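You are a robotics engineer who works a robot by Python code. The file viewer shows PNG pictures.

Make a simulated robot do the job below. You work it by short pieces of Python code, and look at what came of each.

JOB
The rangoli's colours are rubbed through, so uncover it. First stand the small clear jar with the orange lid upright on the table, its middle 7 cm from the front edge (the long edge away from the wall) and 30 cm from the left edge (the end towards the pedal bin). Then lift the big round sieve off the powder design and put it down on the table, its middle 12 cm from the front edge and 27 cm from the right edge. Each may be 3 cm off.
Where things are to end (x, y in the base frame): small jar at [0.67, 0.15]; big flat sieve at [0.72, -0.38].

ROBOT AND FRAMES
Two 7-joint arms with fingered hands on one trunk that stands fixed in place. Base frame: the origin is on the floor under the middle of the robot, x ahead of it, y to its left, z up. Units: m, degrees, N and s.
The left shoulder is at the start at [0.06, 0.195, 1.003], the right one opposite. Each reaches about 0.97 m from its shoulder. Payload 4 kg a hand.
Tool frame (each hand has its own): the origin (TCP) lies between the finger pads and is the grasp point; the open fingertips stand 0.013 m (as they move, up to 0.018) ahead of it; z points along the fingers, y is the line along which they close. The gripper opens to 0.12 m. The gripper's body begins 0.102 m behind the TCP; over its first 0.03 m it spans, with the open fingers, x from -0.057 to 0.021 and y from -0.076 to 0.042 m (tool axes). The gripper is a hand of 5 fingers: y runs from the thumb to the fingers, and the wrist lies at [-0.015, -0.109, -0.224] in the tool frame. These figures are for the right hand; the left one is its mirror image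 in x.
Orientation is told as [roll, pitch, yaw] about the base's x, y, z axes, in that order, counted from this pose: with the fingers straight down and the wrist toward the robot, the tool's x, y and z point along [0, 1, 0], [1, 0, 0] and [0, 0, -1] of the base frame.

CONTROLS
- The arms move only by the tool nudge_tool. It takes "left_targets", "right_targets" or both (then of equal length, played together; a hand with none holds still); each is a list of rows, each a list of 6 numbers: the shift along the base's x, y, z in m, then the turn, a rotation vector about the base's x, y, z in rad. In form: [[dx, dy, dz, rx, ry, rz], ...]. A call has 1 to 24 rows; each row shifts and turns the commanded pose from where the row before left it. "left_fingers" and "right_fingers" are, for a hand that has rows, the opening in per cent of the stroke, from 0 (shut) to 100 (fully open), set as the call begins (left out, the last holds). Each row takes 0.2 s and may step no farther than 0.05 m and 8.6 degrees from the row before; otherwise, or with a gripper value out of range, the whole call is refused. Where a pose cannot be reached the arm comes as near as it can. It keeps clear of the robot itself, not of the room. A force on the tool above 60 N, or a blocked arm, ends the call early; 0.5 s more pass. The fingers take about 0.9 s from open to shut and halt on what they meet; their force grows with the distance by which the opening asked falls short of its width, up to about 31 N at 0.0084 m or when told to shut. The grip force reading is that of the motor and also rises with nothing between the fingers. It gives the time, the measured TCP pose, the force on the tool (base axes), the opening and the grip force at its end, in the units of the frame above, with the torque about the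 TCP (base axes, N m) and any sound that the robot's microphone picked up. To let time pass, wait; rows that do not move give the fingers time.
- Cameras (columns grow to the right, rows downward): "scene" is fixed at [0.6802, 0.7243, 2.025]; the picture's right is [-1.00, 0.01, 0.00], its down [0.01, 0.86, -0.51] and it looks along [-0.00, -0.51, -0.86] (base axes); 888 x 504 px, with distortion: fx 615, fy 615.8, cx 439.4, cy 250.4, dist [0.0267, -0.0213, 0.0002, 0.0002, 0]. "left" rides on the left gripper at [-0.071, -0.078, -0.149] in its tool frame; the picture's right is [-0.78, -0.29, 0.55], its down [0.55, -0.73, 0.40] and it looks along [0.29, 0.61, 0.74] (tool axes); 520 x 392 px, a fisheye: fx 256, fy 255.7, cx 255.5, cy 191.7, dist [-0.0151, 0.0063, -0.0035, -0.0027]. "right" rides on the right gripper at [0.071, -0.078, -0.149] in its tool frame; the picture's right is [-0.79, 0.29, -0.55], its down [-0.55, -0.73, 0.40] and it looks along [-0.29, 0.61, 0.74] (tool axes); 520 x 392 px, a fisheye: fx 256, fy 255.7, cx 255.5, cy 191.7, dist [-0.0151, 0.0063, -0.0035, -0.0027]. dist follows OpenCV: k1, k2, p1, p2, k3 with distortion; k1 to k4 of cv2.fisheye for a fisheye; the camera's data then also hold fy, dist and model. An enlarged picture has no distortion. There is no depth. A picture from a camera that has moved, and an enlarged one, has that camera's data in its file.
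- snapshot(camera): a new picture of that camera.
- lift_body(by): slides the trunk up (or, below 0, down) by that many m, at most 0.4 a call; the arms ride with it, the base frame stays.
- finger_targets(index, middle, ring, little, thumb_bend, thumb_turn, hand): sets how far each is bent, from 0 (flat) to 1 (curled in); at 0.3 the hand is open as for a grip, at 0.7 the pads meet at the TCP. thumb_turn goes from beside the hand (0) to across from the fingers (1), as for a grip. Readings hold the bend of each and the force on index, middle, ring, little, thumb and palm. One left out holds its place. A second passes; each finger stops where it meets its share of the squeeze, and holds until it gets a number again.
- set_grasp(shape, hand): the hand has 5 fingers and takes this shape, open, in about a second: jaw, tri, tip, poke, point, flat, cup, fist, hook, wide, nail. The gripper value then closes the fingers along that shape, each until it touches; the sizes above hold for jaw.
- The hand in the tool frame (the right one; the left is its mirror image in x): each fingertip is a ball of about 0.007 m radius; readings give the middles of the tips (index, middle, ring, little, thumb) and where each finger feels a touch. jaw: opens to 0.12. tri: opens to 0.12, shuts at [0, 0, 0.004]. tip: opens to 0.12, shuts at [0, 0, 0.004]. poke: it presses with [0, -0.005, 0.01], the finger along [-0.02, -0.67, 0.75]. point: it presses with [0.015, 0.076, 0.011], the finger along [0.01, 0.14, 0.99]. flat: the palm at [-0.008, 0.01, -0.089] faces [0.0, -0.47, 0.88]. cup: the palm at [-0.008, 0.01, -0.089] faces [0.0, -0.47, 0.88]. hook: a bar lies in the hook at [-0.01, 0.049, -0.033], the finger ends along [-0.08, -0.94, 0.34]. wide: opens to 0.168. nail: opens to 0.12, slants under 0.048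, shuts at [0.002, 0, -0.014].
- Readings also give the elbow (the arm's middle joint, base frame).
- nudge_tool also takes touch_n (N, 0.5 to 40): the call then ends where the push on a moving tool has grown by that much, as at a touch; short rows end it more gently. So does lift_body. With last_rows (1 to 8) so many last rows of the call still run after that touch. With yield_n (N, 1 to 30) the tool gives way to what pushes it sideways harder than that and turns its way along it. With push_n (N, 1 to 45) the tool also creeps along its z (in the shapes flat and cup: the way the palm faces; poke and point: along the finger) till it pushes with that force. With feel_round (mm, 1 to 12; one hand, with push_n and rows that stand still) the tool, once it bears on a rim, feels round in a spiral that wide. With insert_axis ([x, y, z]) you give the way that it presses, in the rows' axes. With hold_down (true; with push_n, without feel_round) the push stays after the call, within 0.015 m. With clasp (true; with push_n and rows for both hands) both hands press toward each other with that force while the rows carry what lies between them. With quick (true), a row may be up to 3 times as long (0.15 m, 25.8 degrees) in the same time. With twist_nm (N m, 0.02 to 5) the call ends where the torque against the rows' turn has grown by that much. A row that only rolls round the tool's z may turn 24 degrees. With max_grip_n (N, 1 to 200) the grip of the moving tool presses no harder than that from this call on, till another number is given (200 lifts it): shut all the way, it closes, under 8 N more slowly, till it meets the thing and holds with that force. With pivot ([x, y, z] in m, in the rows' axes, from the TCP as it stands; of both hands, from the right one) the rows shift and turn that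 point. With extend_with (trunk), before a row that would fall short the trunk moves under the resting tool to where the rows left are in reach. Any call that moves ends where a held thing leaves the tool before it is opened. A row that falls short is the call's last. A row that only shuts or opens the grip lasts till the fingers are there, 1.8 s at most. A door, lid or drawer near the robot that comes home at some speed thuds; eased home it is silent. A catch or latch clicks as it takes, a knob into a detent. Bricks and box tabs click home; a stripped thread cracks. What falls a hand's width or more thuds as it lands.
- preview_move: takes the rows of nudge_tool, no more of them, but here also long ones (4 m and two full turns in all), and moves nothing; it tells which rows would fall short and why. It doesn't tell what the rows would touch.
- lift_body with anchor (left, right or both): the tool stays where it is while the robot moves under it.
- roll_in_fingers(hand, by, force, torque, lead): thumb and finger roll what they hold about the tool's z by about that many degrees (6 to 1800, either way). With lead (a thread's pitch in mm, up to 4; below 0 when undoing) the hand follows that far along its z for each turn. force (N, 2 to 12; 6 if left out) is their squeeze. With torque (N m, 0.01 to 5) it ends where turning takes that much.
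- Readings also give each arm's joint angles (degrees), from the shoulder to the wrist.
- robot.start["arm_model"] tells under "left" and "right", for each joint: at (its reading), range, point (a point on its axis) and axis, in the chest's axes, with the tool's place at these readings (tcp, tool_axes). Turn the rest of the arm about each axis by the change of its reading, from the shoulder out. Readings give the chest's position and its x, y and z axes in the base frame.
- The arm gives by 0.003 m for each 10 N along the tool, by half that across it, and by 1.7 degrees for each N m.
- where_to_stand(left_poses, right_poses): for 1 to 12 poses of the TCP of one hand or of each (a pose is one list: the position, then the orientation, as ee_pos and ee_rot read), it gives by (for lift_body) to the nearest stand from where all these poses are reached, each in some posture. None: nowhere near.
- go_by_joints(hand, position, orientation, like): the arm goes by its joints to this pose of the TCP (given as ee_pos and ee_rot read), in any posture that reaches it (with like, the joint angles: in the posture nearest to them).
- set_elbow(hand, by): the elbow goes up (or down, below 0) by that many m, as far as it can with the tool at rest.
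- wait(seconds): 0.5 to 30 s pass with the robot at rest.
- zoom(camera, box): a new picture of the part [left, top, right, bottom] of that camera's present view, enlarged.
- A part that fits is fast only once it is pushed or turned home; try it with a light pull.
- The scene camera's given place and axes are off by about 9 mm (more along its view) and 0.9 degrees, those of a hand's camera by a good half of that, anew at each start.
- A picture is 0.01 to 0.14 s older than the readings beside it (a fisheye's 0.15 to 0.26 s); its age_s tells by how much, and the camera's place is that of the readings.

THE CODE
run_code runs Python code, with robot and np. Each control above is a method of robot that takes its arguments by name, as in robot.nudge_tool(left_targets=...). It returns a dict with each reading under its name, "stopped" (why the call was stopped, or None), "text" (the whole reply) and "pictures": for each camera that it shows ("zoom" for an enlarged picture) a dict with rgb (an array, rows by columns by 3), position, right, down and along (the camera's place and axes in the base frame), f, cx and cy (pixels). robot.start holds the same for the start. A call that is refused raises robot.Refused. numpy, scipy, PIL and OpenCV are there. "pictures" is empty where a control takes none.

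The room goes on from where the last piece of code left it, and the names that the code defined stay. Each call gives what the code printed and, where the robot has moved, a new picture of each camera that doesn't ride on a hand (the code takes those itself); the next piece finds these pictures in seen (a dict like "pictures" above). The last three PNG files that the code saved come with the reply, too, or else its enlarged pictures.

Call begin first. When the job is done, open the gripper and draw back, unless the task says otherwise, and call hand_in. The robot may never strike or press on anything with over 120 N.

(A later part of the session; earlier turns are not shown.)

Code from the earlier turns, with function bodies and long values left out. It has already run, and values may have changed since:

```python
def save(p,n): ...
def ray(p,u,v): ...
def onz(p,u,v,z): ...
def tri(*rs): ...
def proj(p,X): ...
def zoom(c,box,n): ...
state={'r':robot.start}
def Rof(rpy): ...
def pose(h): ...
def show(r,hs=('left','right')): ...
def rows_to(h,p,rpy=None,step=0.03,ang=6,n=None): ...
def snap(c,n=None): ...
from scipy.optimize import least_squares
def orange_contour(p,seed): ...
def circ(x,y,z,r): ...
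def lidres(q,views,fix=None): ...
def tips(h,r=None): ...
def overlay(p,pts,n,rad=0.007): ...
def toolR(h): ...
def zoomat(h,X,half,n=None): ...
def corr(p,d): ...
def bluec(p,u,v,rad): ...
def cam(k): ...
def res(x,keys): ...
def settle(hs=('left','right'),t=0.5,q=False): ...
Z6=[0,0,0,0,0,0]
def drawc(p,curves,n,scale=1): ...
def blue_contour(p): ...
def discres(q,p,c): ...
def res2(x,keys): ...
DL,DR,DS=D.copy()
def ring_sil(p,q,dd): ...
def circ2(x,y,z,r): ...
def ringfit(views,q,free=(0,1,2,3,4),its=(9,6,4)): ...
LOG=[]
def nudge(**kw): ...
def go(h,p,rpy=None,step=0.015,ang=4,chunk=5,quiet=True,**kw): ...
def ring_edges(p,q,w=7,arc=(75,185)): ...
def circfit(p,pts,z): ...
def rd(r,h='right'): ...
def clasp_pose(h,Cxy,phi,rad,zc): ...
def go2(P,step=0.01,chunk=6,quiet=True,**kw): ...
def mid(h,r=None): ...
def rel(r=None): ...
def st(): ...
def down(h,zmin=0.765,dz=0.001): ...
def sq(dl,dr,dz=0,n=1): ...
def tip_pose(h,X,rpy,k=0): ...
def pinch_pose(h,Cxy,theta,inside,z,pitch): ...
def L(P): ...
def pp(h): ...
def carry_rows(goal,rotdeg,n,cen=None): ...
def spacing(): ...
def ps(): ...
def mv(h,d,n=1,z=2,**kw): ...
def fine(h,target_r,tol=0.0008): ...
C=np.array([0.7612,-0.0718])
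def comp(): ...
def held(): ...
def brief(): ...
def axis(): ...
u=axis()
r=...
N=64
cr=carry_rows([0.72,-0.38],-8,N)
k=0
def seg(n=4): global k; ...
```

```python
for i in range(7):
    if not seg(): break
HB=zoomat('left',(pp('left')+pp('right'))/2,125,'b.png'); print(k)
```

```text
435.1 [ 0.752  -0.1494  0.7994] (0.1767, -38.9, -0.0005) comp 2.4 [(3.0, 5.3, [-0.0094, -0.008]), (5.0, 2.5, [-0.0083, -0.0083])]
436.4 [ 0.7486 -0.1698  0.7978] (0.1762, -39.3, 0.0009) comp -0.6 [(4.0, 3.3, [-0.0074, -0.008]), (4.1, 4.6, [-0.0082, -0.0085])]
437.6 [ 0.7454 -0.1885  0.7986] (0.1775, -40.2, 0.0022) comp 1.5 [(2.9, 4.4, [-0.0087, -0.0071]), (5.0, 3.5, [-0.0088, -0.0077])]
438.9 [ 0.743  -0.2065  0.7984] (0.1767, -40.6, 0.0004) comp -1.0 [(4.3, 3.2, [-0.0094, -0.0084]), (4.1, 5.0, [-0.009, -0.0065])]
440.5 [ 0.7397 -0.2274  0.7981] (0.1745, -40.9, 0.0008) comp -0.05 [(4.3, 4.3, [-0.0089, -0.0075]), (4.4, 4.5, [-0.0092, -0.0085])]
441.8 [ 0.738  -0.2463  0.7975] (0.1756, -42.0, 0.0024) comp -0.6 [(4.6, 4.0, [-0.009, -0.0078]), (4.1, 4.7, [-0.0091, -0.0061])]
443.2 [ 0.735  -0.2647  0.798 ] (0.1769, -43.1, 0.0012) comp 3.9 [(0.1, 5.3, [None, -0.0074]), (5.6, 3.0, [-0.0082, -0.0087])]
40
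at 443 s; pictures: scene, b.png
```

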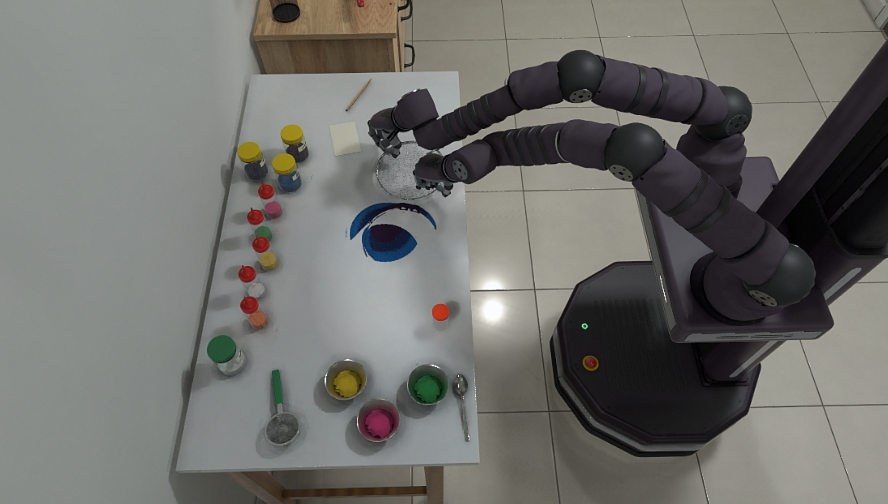

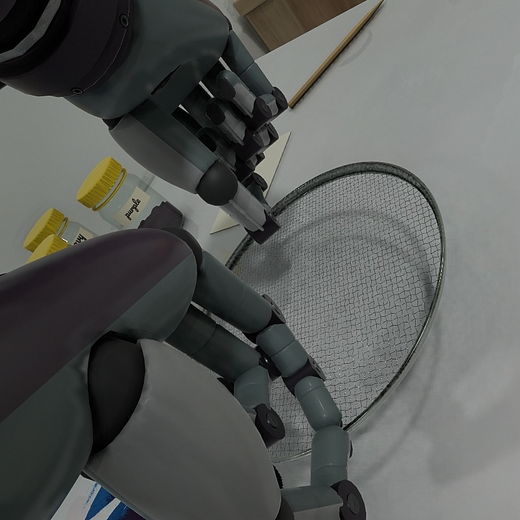

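```python
def relax(maxit=4):
    for i in range(maxit):
        c=comp()
        if abs(c-0.2)<1.2: break
        u=axis(); e=float(np.clip((c-0.2)*0.0004,-0.001,0.001))
        nudge(left_targets=[list(map(float,np.r_[-u*e/2,0,0,0])),Z6],right_targets=[list(map(float,np.r_[u*e/2,0,0,0])),Z6]); brief()
settle(q=True); brief()
relax()
while k<N and held():
    if not seg(3 if N-k>=3 else N-k): break
    if abs(comp())>2: relax(2)
settle(q=True); brief()
HB=zoomat('left',(pp('left')+pp('right'))/2,125,'b.png'); print(k)
```

```text
443.7 [ 0.7349 -0.265   0.7978] (0.1769, -43.0, 0.0015) comp 4.1 [(0.0, 5.4, [None, -0.0075]), (5.7, 2.9, [-0.0085, -0.0077])]
444.2 [ 0.7352 -0.265   0.7976] (0.1772, -43.1, 0.0015) comp 3.55 [(0.0, 5.0, [None, -0.0086]), (5.4, 3.3, [-0.0083, -0.0084])]
444.7 [ 0.7347 -0.2653  0.7982] (0.1767, -42.6, -0.0003) comp 0.45 [(4.4, 4.6, [-0.0088, -0.0073]), (4.8, 4.1, [-0.0093, -0.0082])]
445.9 [ 0.7339 -0.2803  0.799 ] (0.1781, -42.1, 0.0023) comp -0.15 [(4.7, 4.3, [-0.0075, -0.0095]), (4.4, 4.3, [-0.0091, -0.0081])]
447.4 [ 0.731  -0.2936  0.7985] (0.1762, -43.1, 0.0017) comp 1.35 [(3.5, 4.7, [-0.0099, -0.0076]), (5.0, 3.5, [-0.0091, -0.008])]
448.7 [ 0.7287 -0.3082  0.7986] (0.1774, -42.6, 0.0001) comp -0.15 [(4.7, 4.3, [-0.0086, -0.009]), (4.5, 4.4, [-0.0087, -0.0081])]
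450.7 [ 0.7265 -0.3237  0.798 ] (0.1775, -43.3, -0.0005) comp 0.0 [(0.1, 0.0, None), (4.0, 3.9, [-0.0096, -0.008])]
451.2 [ 0.7264 -0.3236  0.7982] (0.1777, -43.3, -0.0003) comp 0.05 [(0.1, 0.0, None), (4.0, 3.8, [-0.0085, -0.0075])]
52
at 451 s; pictures: scene, b.png
```

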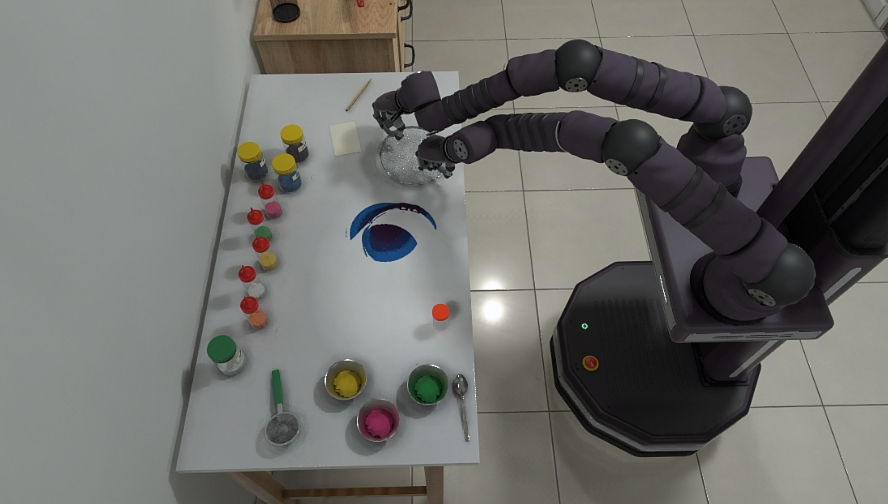

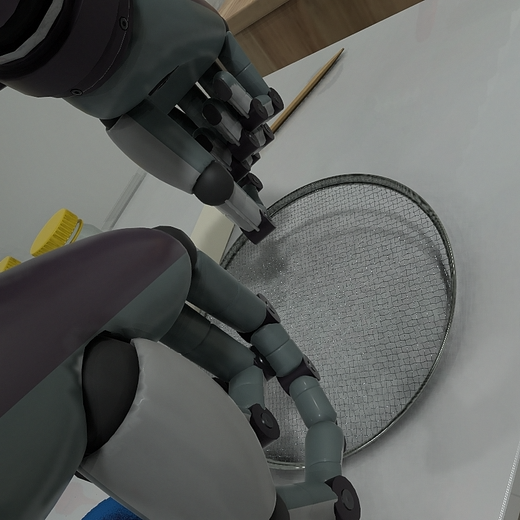

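```python
print(LOG[-1]['text'][-400:])
r=nudge(left_targets=[Z6]*4,left_fingers=12,max_grip_n=5)
u=axis()
r=nudge(right_targets=[list(map(float,np.r_[u*0.0003+[0,0,-0.004],0,0,0]))]*6+[Z6]); brief(); print(state['r']['right_ee_pos'])
r=nudge(right_targets=[[0,0,-0.001,0,0,0]]*8,touch_n=1.5); settle(q=True,t=0.8); brief(); print(state['r']['right_ee_pos'],state['r']['right_mean force'])
C=np.array([0.727,-0.324])
HB=zoomat('left',[C[0],C[1],0.765],125,None); drawc(corr(HB,DL),[circ(C[0],C[1],0.7665,0.0882)],'b.png',2)
```

```text
-0.008]]
right_joint angles: [-8.2, 64.2, -31.6, 67.2, -37.5, 25.9, 72.2]
right_elbow: [0.3929, -0.211, 1.1703]
left joints allow a turn about the tool's z of: [50.0, -10.0]
right joints allow a turn about the tool's z of: [10.0, -80.0]
trunk travel left (down, up): [-0.466, 0.124]
chest position: [0.0034, -0.002, 1.0438]
chest axes: [[1.0, 0.0, -0.003], [0.0, 1.0, 0.0013], [0.003, -0.0013, 1.0]]
454.7 [ 0.7277 -0.3238  0.7859] (0.1773, -43.9, -0.0222) comp -0.05 [(0.1, 0.0, None), (4.5, 4.5, [-0.0095, -0.0075])]
[0.7917, -0.3891, 0.7606]
STOP stopped in row 6 (right hand): the force on the tool changed by as much as was asked; the commanded pose now lies on the row's line, as far along as the tool got
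457.7 [ 0.7278 -0.3234  0.7842] (0.1771, -43.8, -0.0256) comp 0.1 [(0.0, 0.0, None), (4.8, 4.6, [-0.0097, -0.0084])]
[0.792, -0.3885, 0.7572] [-0.16, -0.41, 0.99]
at 458 s; pictures: scene, b.png
```

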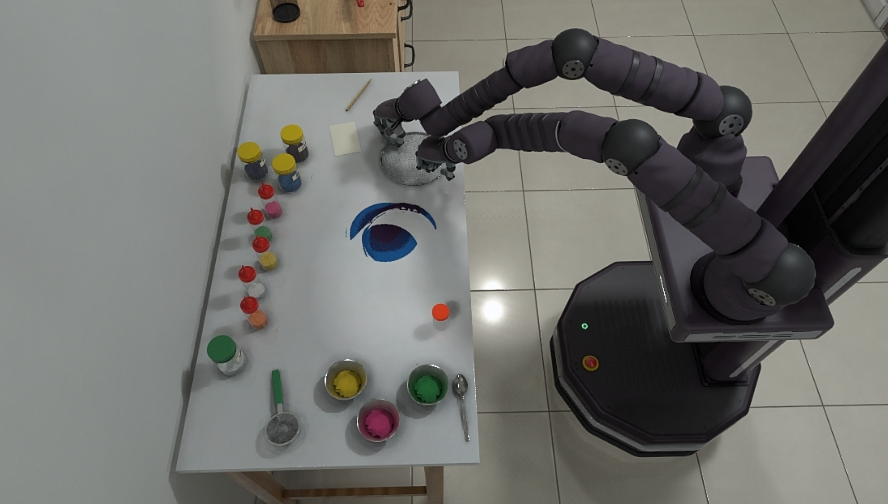

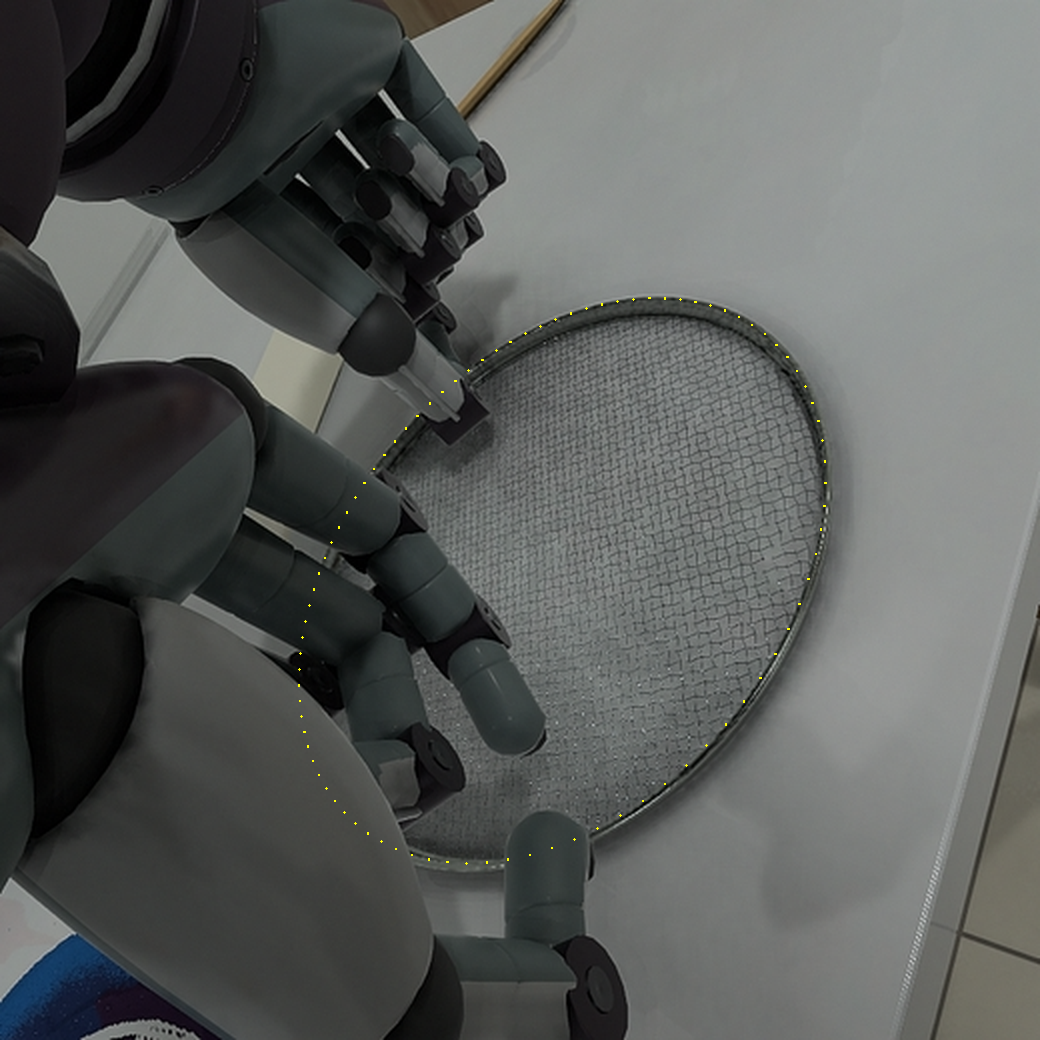

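```python
C=np.array([0.7265,-0.3235])
mv('left',[0,0,0.768-pose('left')[0][2]],n=4,touch_n=2); settle(q=True); fine('left',0.0872); ps()
r=nudge(left_targets=[[0,0,-0.001,0,0,0]]*17,touch_n=1.5); settle(q=True); ps()
zoomat('left',pp('left')-[0,0,0.005],45,'a.png')
```

```text
left [0.6669, -0.2616, 0.7677] rad [0.0723 0.1018] ang [134.6 134.6] z [0.7804 0.7803] ff 0.0 0.1 gf 0.1 mF [0.39, 0.04, -0.44]
   right [0.792, -0.3885, 0.7572] rad [0.097 0.082] ang [317.  316.7] z [0.7703 0.7724] ff 4.6 4.8 gf 4.7 mF [-0.06, -0.67, 1.23]
     touch [-0.0011, -0.0009, -0.009] [-0.0018, -0.0037, -0.0075] tips [0.003, 0.0046, -0.0131] [0.002, -0.0104, -0.0152]
STOP stopped in row 17 (left hand): the force on the tool changed by as much as was asked; the commanded pose now lies on the row's line, as far along as the tool got
   left [0.6656, -0.262, 0.755] rad [0.0728 0.1024] ang [136.  135.3] z [0.7693 0.7676] ff 0.1 0.0 gf 0.0 mF [-0.15, -0.17, 0.08]
   right [0.7919, -0.3885, 0.7572] rad [0.0969 0.0819] ang [316.9 316.7] z [0.7703 0.7724] ff 5.0 5.1 gf 5.4 mF [-0.13, -0.31, 1.33]
     touch [-0.001, -0.0009, -0.0086] [-0.0018, -0.0042, -0.0069] tips [0.003, 0.0046, -0.0131] [0.002, -0.0104, -0.0152]
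at 464 s; pictures: scene, a.png
```

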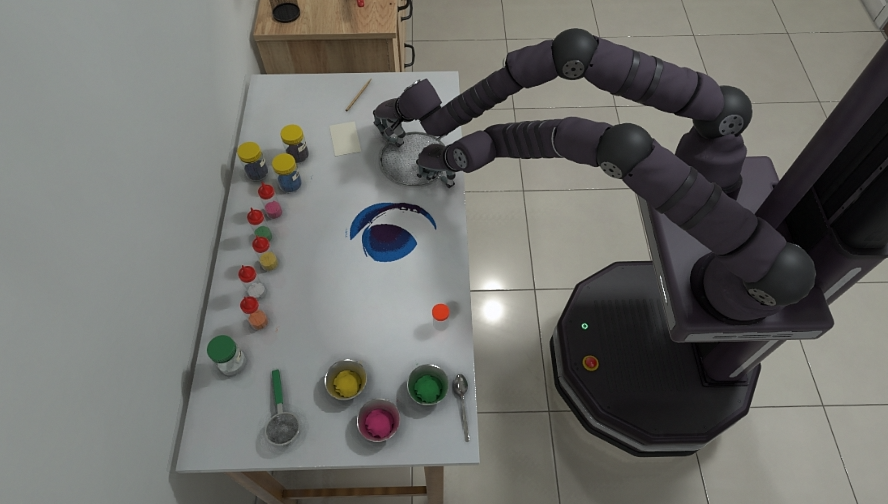

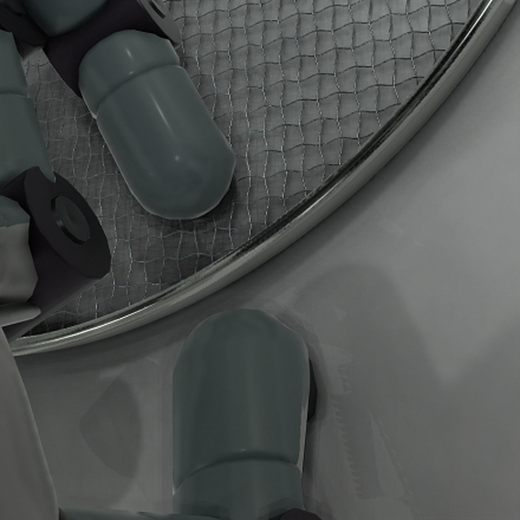

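```python
r=nudge(left_targets=[[0,0,-0.001,0,0,0]]+[Z6]*7,left_fingers=0,max_grip_n=5); settle(q=True); ps()
r=nudge(right_targets=[Z6]*3,right_fingers=5,max_grip_n=5); settle(q=True)
r=nudge(right_targets=[[0,0,-0.0007,0,0,0]]*5,touch_n=1.5); settle(q=True); ps()
r=nudge(right_targets=[Z6]*8,right_fingers=0,max_grip_n=5); settle(q=True); ps()
if held():
    r=robot.lift_body(by=0.011,touch_n=10); state['r']=r; brief(); settle(q=True); relax(2); brief()
cr=carry_rows([0.72,-0.38],0,15); N=15; k=0
t=robot.preview_move(left_targets=cr['left'],right_targets=cr['right'])['text']; print(t.split('\n')[0])
HB=zoomat('left',(pp('left')+pp('right'))/2,125,'b.png')
```

```text
left [0.6661, -0.2623, 0.7552] rad [0.0803 0.0946] ang [136.7 135.8] z [0.7696 0.7697] ff 4.2 0.7 gf 5.2 mF [2.73, -2.3, 1.12]
     touch [0.0012, 0.0015, -0.0081] [-0.0027, -0.002, -0.0113] tips [-0.003, 0.0065, -0.0141] [-0.0019, -0.0078, -0.0149]
   right [0.7917, -0.3878, 0.7575] rad [0.0963 0.0813] ang [317.1 316.9] z [0.7706 0.7727] ff 3.6 6.6 gf 5.2 mF [-1.93, 1.74, 1.41]
     touch [-0.0009, -0.0023, -0.009] [-0.0021, -0.0043, -0.0074] tips [0.003, 0.0046, -0.0131] [0.002, -0.0104, -0.0152]
STOP stopped in row 3 (right hand): the force on the tool changed by as much as was asked; the commanded pose now lies on the row's line, as far along as the tool got
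   left [0.6673, -0.2624, 0.756] rad [0.0798 0.0938] ang [136.1 135.6] z [0.7691 0.7709] ff 4.2 2.0 gf 5.1 mF [1.43, -1.39, 1.2]
     touch [0.0021, 0.0009, -0.0074] [-0.0016, -0.0037, -0.0091] tips [-0.0029, 0.006, -0.0128] [-0.0023, -0.0079, -0.0153]
   right [0.7915, -0.3879, 0.7574] rad [0.1025 0.0802] ang [316.6 316.9] z [0.7702 0.7718] ff 0.0 2.4 gf 0.1 mF [-1.78, 1.51, 0.16]
     touch None [-0.0016, -0.0055, -0.0057] tips [0.0025, 0.0109, -0.0128] [0.0021, -0.0114, -0.0144]
   left [0.6671, -0.2619, 0.756] rad [0.0803 0.0943] ang [135.9 135.4] z [0.7691 0.7709] ff 4.4 1.9 gf 5.3 mF [1.62, -1.51, 1.44]
     touch [0.0025, 0.001, -0.0077] [-0.0025, -0.0025, -0.0104] tips [-0.0029, 0.006, -0.0128] [-0.0023, -0.0079, -0.0153]
   right [0.7914, -0.3873, 0.758] rad [0.0943 0.0814] ang [317.3 317.4] z [0.7715 0.7727] ff 0.1 4.7 gf 5.2 mF [-2.32, 2.58, 2.12]
     touch None [-0.0014, -0.0036, -0.0071] tips [0.003, 0.0032, -0.0135] [0.0025, -0.0097, -0.0147]
474.0 [ 0.7267 -0.3241  0.7794] (0.179, -43.9, 0.0034) comp 0.1 [(3.9, 4.2, [-0.0078, -0.0084]), (0.0, 0.1, None)]
474.5 [ 0.7268 -0.3241  0.7796] (0.1789, -43.9, 0.0033) comp 0.1 [(4.0, 4.2, [-0.0077, -0.0081]), (0.1, 0.1, None)]
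every row is in reach
at 475 s; pictures: scene, b.png
```

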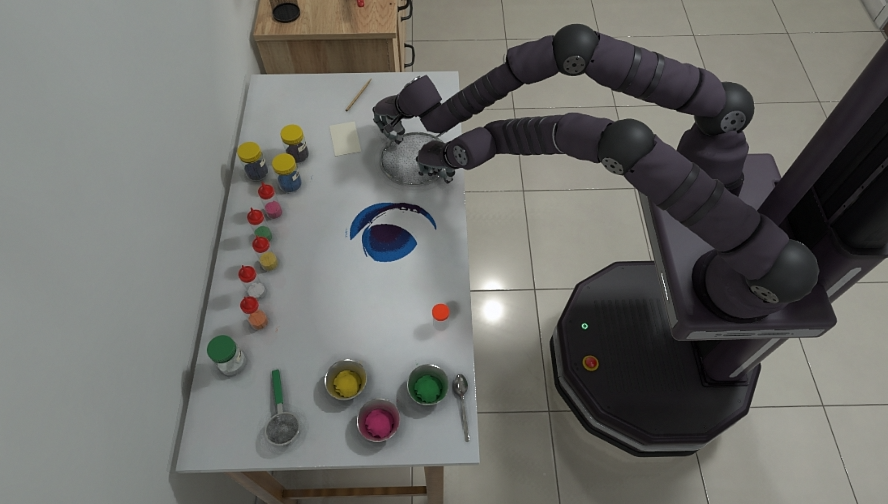

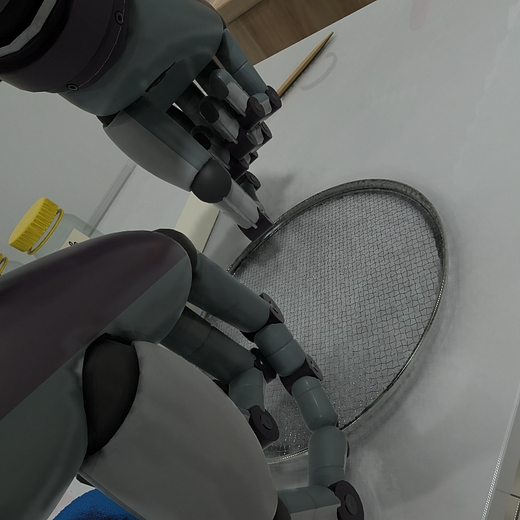

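```python
u=axis()
r=nudge(right_targets=[list(map(float,np.r_[-u*0.001+[0,0,0.002],0,0,0]))]*3+[Z6]*2,right_fingers=12,max_grip_n=5); settle(q=True)
r=robot.lift_body(by=-0.011,touch_n=2.5); state['r']=r; print(r['stopped']); settle(q=True); ps()
r=nudge(right_targets=[[0,0,-0.001,0,0,0]]*12,touch_n=1.5); settle(q=True); ps(); print(spacing())
zoomat('right',pp('right')-[0,0,0.005],45,'a.png')
```

```text
the force on the tool changed by as much as was asked; the commanded pose is now the measured one
   left [0.6665, -0.2614, 0.7565] rad [0.0821 0.096 ] ang [136.1 136.1] z [0.7699 0.7699] ff 4.7 4.3 gf 5.0 mF [-0.03, -0.51, 0.9]
     touch [0.0011, -0.0013, -0.0082] [-0.0002, -0.0032, -0.008] tips [-0.0031, 0.005, -0.0131] [-0.0033, -0.0089, -0.0139]
   right [0.7897, -0.3853, 0.7661] rad [0.1029 0.0741] ang [316.4 317.7] z [0.7792 0.7797] ff 0.0 0.0 gf 0.0 mF [-0.33, 0.06, 0.02]
STOP stopped in row 12 (right hand): the force on the tool changed by as much as was asked; the commanded pose now lies on the row's line, as far along as the tool got
   left [0.6665, -0.2613, 0.7565] rad [0.0821 0.0961] ang [136.1 136. ] z [0.7699 0.7699] ff 4.6 4.4 gf 4.9 mF [0.03, -0.35, 0.81]
     touch [0.0011, -0.0006, -0.0078] [-0.0003, -0.0032, -0.0087] tips [-0.0031, 0.005, -0.0131] [-0.0033, -0.0089, -0.0139]
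   right [0.7898, -0.3866, 0.7551] rad [0.1039 0.0751] ang [315.9 316.1] z [0.7682 0.7686] ff 0.0 0.5 gf 0.0 mF [-0.49, 0.22, 0.65]
     touch None [-0.0016, -0.0119, -0.0065] tips [0.0016, 0.0145, -0.0131] [0.0012, -0.0143, -0.0135]
(0.1786, -44.0, -0.0015)
at 482 s; pictures: scene, a.png
```

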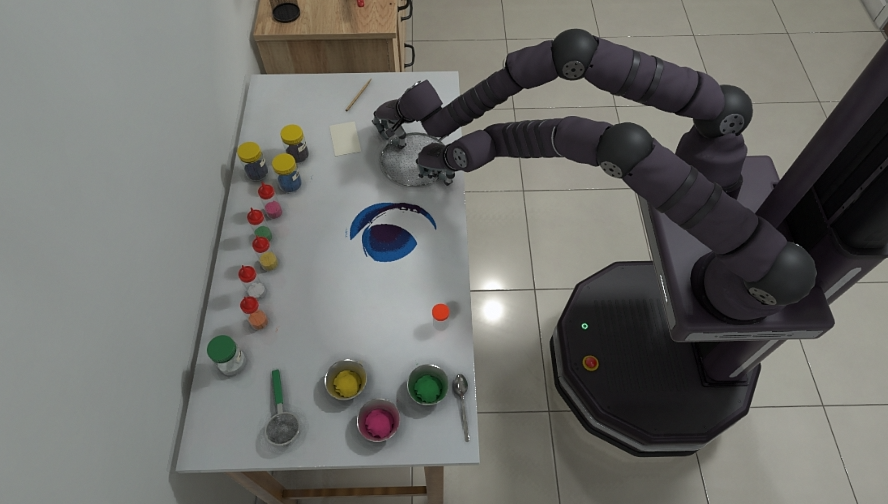

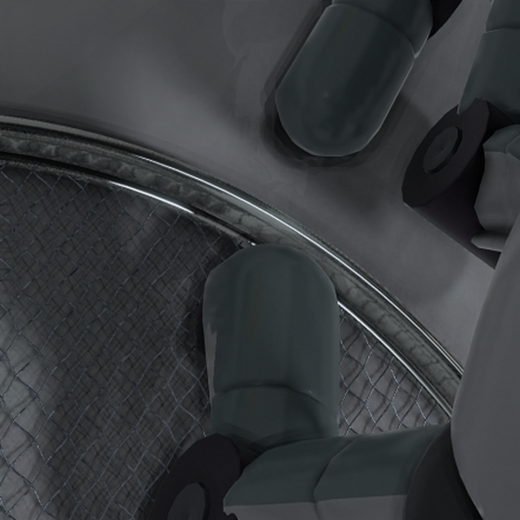

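```python
u=axis()
r=nudge(right_targets=[list(map(float,np.r_[-u*0.0007+[0,0,-0.0004],0,0,0]))]+[Z6]*7,right_fingers=0,max_grip_n=5); settle(q=True); ps(); brief()
relax(3); settle(q=True); brief()
r=state['r']
if all(min(r[h+'_finger forces'][0],r[h+'_finger forces'][4])>2 for h in ('left','right')):
    r=robot.lift_body(by=0.011,touch_n=10); state['r']=r; brief(); settle(q=True); relax(2); brief()
HB=zoomat('left',(pp('left')+pp('right'))/2,125,'b.png')
```

```text
left [0.6664, -0.2612, 0.7562] rad [0.082  0.0951] ang [135.1 135.7] z [0.7699 0.7707] ff 4.1 4.7 gf 4.6 mF [-0.52, 0.19, -0.05]
     touch [0.0019, 0.0003, -0.0084] [0.0001, -0.0031, -0.008] tips [-0.0018, 0.0053, -0.0134] [-0.0027, -0.0078, -0.0149]
   right [0.7901, -0.3879, 0.7551] rad [0.0957 0.081 ] ang [316.4 316.2] z [0.7695 0.7699] ff 4.5 4.2 gf 5.3 mF [0.77, 0.19, 1.76]
     touch [0.0021, 0.0001, -0.0093] [-0.002, -0.004, -0.0069] tips [0.0029, 0.0051, -0.0144] [0.0022, -0.0095, -0.0148]
484.9 [ 0.7269 -0.323   0.77  ] (0.1769, -44.1, -0.0006) comp 0.45 [(4.1, 4.7, [-0.0084, -0.008]), (4.5, 4.2, [-0.0093, -0.0069])]
485.4 [ 0.7268 -0.3232  0.7698] (0.1772, -44.3, -0.0009) comp 0.4 [(4.1, 4.7, [-0.0077, -0.0083]), (4.5, 4.3, [-0.0094, -0.0076])]
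486.9 [ 0.7271 -0.3229  0.7803] (0.1773, -43.7, -0.0052) comp 0.55 [(3.8, 4.3, [-0.0073, -0.0083]), (3.5, 2.9, [-0.0084, -0.0081])]
487.4 [ 0.7269 -0.3228  0.7802] (0.1775, -43.6, -0.0048) comp 0.1 [(3.8, 4.0, [-0.0078, -0.0079]), (3.2, 3.2, [-0.0091, -0.0084])]
at 487 s; pictures: scene, b.png
```

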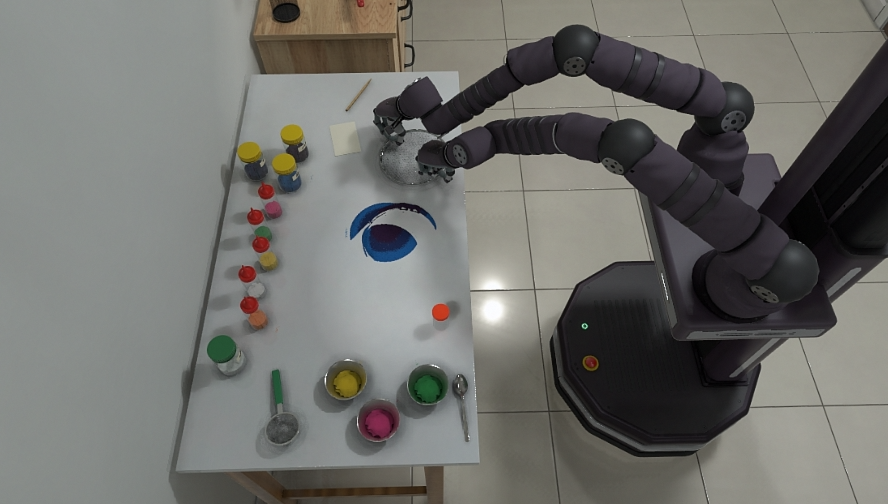

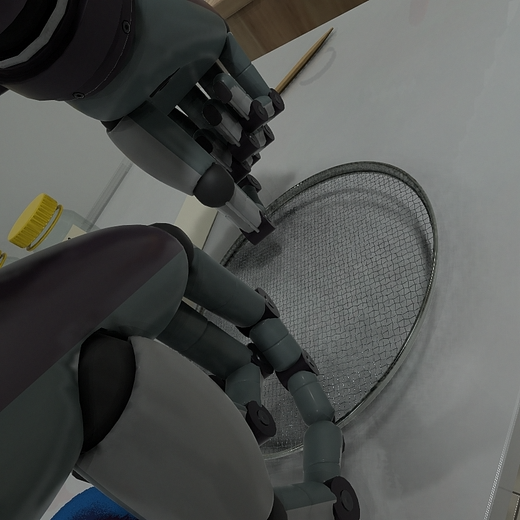

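```python
mv('right',[0,0,0.003],n=2,z=1); brief()
N=20; cr=carry_rows([0.72,-0.38],0,N); k=0
while k<N and held():
    if not seg(2): break
    if abs(comp())>1.8: relax(2)
settle(q=True); brief(); print(k)
HB=zoomat('left',(pp('left')+pp('right'))/2,125,'b.png')
```

```text
488.2 [ 0.7262 -0.3226  0.782 ] (0.1764, -43.7, -0.0007) comp 0.55 [(3.8, 4.3, [-0.0077, -0.0075]), (3.7, 3.1, [-0.0078, -0.0072])]
489.2 [ 0.7254 -0.3286  0.783 ] (0.1759, -43.6, 0.0021) comp -0.25 [(4.1, 3.8, [-0.0085, -0.0079]), (3.3, 3.5, [-0.008, -0.0082])]
490.0 [ 0.7251 -0.3349  0.7821] (0.176, -43.5, -0.0001) comp -0.35 [(4.1, 3.7, [-0.0084, -0.0081]), (3.9, 4.2, [-0.0088, -0.0082])]
490.9 [ 0.7242 -0.3414  0.7808] (0.1776, -44.1, -0.001) comp 1.85 [(3.0, 4.8, [-0.0082, -0.0085]), (4.8, 2.9, [-0.0083, -0.0082])]
491.4 [ 0.7239 -0.342   0.7815] (0.1763, -43.5, -0.0028) comp 0.55 [(3.6, 4.1, [-0.0078, -0.0079]), (4.3, 3.7, [-0.0083, -0.0077])]
492.1 [ 0.7235 -0.3457  0.7822] (0.1745, -43.1, 0.0003) comp -0.35 [(4.1, 3.7, [-0.0082, -0.0086]), (4.3, 4.6, [-0.0078, -0.0082])]
493.0 [ 0.7236 -0.3518  0.7829] (0.1767, -43.5, 0.0005) comp 2.45 [(2.7, 5.0, [-0.0078, -0.0082]), (6.0, 3.4, [-0.0078, -0.0082])]
493.5 [ 0.7238 -0.3521  0.783 ] (0.176, -43.2, -0.0005) comp 1.35 [(3.1, 4.4, [-0.0074, -0.009]), (5.4, 4.0, [-0.0083, -0.0083])]
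494.3 [ 0.7222 -0.3574  0.7829] (0.1749, -43.7, 0.0011) comp -0.75 [(4.5, 3.7, [-0.0087, -0.0077]), (4.3, 5.0, [-0.0087, -0.0079])]
495.0 [ 0.7228 -0.3616  0.7824] (0.1759, -44.2, -0.0014) comp -1.3 [(4.7, 3.4, [-0.0087, -0.0081]), (3.9, 5.2, [-0.0088, -0.0084])]
495.9 [ 0.72   -0.3681  0.7821] (0.1754, -43.8, 0.0015) comp 1.15 [(3.5, 4.5, [-0.0084, -0.0078]), (4.6, 3.3, [-0.0079, -0.008])]
496.7 [ 0.7201 -0.3744  0.7817] (0.1762, -43.5, 0.0009) comp 0.7 [(3.6, 4.4, [-0.0079, -0.0077]), (4.8, 4.2, [-0.009, -0.0077])]
497.6 [ 0.7208 -0.3805  0.7823] (0.1766, -43.3, -0.0024) comp 1.0 [(3.4, 4.4, [-0.0085, -0.008]), (5.1, 4.1, [-0.0097, -0.0072])]
498.1 [ 0.7207 -0.3806  0.7822] (0.1767, -43.3, -0.0023) comp 0.75 [(3.5, 4.3, [-0.0082, -0.0078]), (5.0, 4.3, [-0.0091, -0.0069])]
20
at 498 s; pictures: scene, b.png
```

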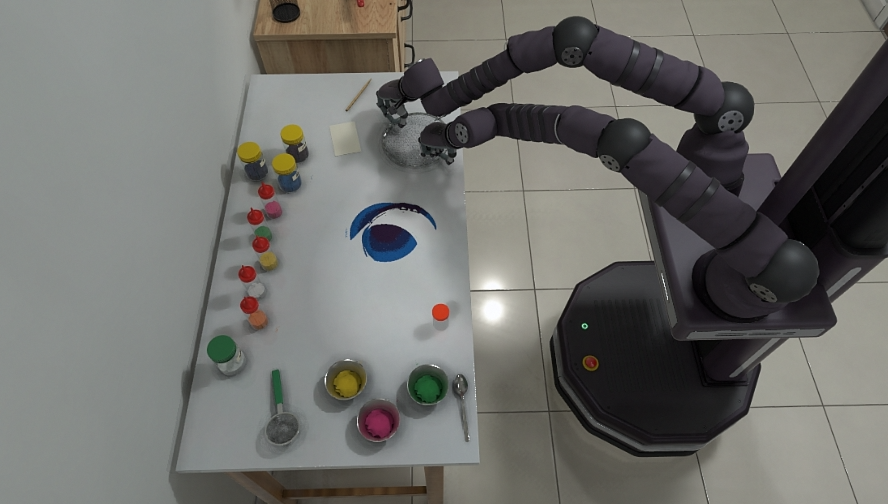

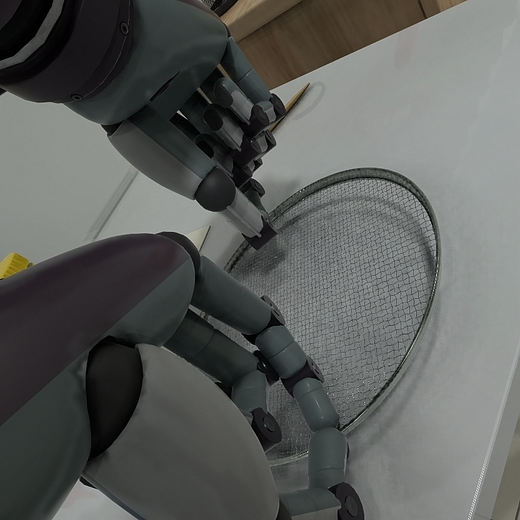

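```python
C=np.array([0.7207,-0.3806])
r=robot.lift_body(by=-0.013,touch_n=1.5); state['r']=r; print(r['stopped']); settle(q=True); ps()
for h in ('left','right'):
    if pose(h)[0][2]>0.758:
        nudge(**{h+'_targets':[[0,0,-0.0008,0,0,0]]*int(np.ceil((pose(h)[0][2]-0.7562)/0.0008))},touch_n=1.2); settle(q=True)
ps()
r=nudge(left_targets=[Z6]*6,right_targets=[Z6]*6,left_fingers=12,right_fingers=12); settle(q=True); ps()
r=state['r']
if max(max(r['left_finger forces']),max(r['right_finger forces']))<2.5:
    r=robot.lift_body(by=0.03,touch_n=3); state['r']=r; print(r['stopped']); settle(q=True); ps()
HB=zoomat('left',[C[0],C[1],0.765],125,None); drawc(corr(HB,DL),[circ(0.72,-0.38,0.7665,0.0882)],'b.png',1)
```

```text
the force on the tool changed by as much as was asked; the commanded pose is now the measured one
   left [0.6606, -0.3195, 0.7569] rad [0.0813 0.0943] ang [136.6 136.2] z [0.7702 0.7714] ff 4.5 4.4 gf 5.3 mF [-0.09, -0.16, 0.96]
     touch [0.0009, 0.0007, -0.0081] [0.0012, -0.0033, -0.0073] tips [-0.003, 0.0051, -0.013] [-0.0027, -0.0078, -0.0149]
   right [0.7847, -0.4442, 0.7582] rad [0.0934 0.0812] ang [317.3 316.4] z [0.7706 0.7734] ff 5.0 4.3 gf 4.4 mF [0.12, 0.3, 0.03]
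     touch [-0.0003, -0.0017, -0.0089] [-0.001, -0.0035, -0.008] tips [0.0035, 0.0031, -0.0124] [0.0016, -0.0091, -0.0152]
STOP stopped in row 3 (right hand): the force on the tool changed by as much as was asked; the commanded pose now lies on the row's line, as far along as the tool got
   left [0.6607, -0.3196, 0.7569] rad [0.0812 0.0941] ang [136.6 136.2] z [0.7702 0.7714] ff 4.7 3.7 gf 4.8 mF [0.09, -0.79, 0.7]
     touch [0.0012, -0.0005, -0.0083] [0.001, -0.0019, -0.0075] tips [-0.003, 0.0051, -0.013] [-0.0027, -0.0078, -0.0149]
   right [0.7846, -0.4447, 0.7578] rad [0.0937 0.0814] ang [317.  316.1] z [0.7702 0.773 ] ff 4.5 4.8 gf 4.6 mF [-0.18, 0.41, -0.17]
     touch [0.0003, -0.0011, -0.0101] [-0.0005, -0.0026, -0.0076] tips [0.0035, 0.0031, -0.0124] [0.0016, -0.0091, -0.0152]
   left [0.6607, -0.3195, 0.7566] rad [0.0723 0.1023] ang [136.  135.1] z [0.7702 0.7711] ff 0.0 0.1 gf 0.2 mF [0.11, 0.41, 0.18]
   right [0.7846, -0.4466, 0.7577] rad [0.1059 0.0772] ang [314.8 315.3] z [0.7718 0.7716] ff 0.0 0.0 gf 0.1 mF [0.23, 0.05, 0.06]
None
   left [0.6601, -0.3199, 0.7863] rad [0.0725 0.1005] ang [136.6 136.2] z [0.7999 0.8002] ff 0.1 0.0 gf 0.0 mF [-0.33, -0.05, -0.55]
   right [0.7837, -0.4454, 0.7881] rad [0.1044 0.0757] ang [314.9 315.4] z [0.8022 0.802 ] ff 0.0 0.0 gf 0.0 mF [-0.11, 0.03, -0.02]
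at 508 s; pictures: scene, b.png
```

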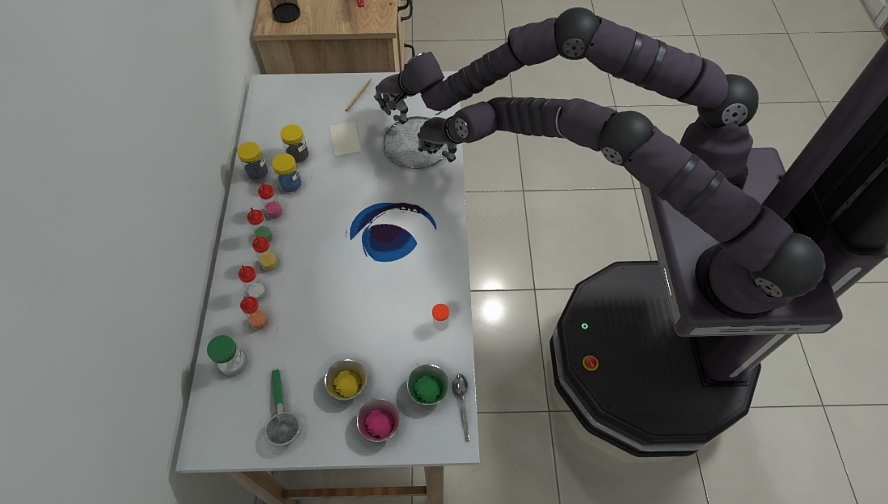

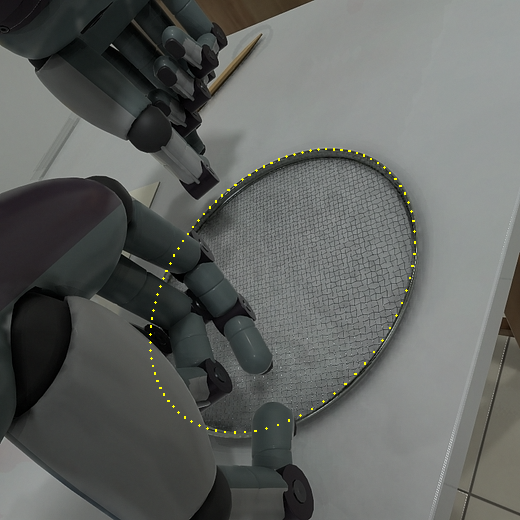

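```python
r=robot.lift_body(by=0.07); state['r']=r; settle(q=True)
go('left',[0.60,-0.15,0.97],[0,0,-25],step=0.02); 
go('left',[0.50,0.20,1.03],[0,0,0],step=0.025); settle(q=True)
go('right',[0.70,-0.42,0.98],[0,0,-20],step=0.02)
go('right',[0.50,-0.30,1.04],[0,0,0],step=0.025); settle(q=True)
for h in ('left','right'):
    r=robot.set_grasp(shape='jaw',hand=h); state['r']=r
r=nudge(left_targets=[Z6]*6,right_targets=[Z6]*6,left_fingers=100,right_fingers=100,max_grip_n=200); settle(t=1.5)
F1=zoom('scene',[350,95,480,185],'a.png'); drawc(corr(F1,DS),[circ(0.72,-0.38,0.7665,0.0882)],'a.png')
F2=zoom('scene',[320,190,480,340],'b.png'); drawc(corr(F2,DS),[circ(0.67,0.15,0.826,0.0182)[::3]],'b.png')
zl=zoomat('left',[0.67,0.15,0.79],40,'c.png')
s2=least_squares(lambda q:lidres([q[0],q[1],0.826,0.0182,0.0109],[(corr(p,d),orange_contour(p,proj(corr(p,d),[0.67,0.15,0.824])[0])) for p,d in ((zl,DL),(F2,DS))]),[0.67,0.15]);print('jar',s2.x,np.sqrt(np.mean(s2.fun**2)))
print('sieve',ringfit([corr(F1,DS)],[0.72,-0.38,0.760,0.7665,0.0885],free=(0,1)))
```

```text
t 530.7 stopped None
  left [0.4965, 0.2019, 1.0308] [-0.2, 0.0, 0.1] F [0.5, 0.9, -0.1] T [0.0, 0.0, 0.03] gap 0.1188 gf 0.0 ff [0.1, 0.1, 0.1, 0.0, 0.0, 0.1]
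  right [0.502, -0.2988, 1.0431] [-0.1, 0.2, 0.1] F [-0.6, -0.2, -0.4] T [-0.02, -0.02, 0.01] gap 0.1132 gf 0.0 ff [0.1, 0.0, 0.0, 0.0, 0.0, 0.0]
jar [0.66947548 0.14967301] 0.23797640863230515
sieve (array([ 0.71946605, -0.37520416,  0.76      ,  0.7665    ,  0.0885    ]), np.float64(0.15993339560103384))
at 533 s; pictures: scene, a.png, b.png, c.png
```

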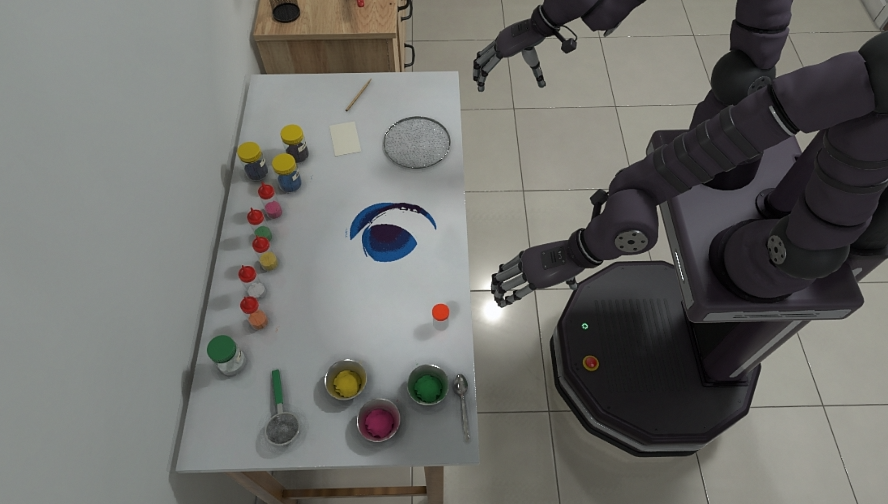

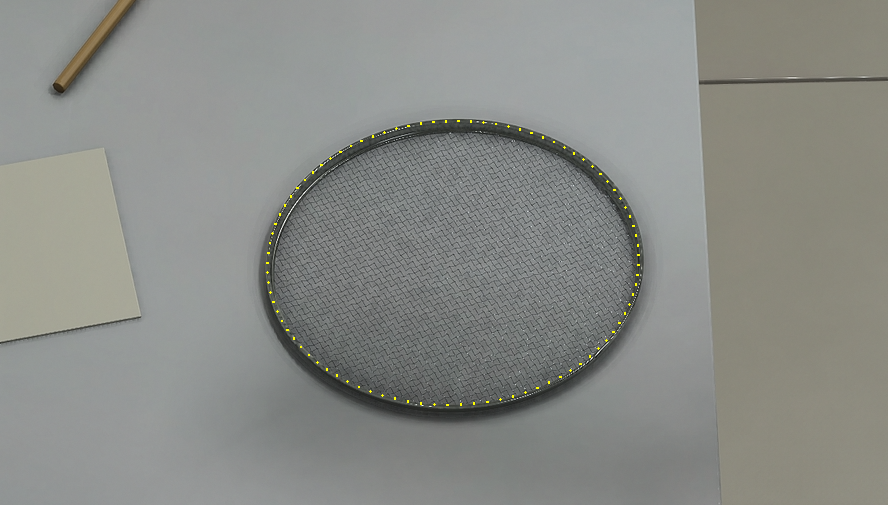

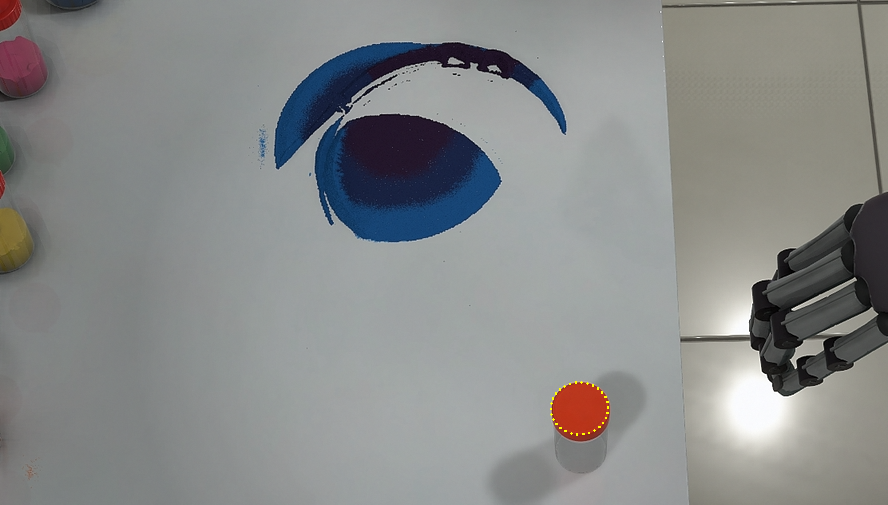

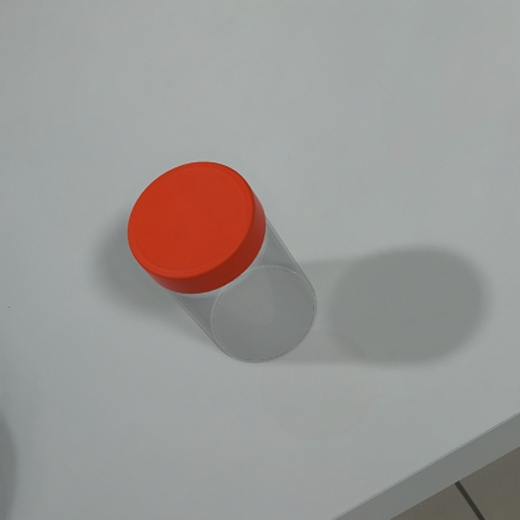

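Request:
hand_in()

```text
Handed in.
```

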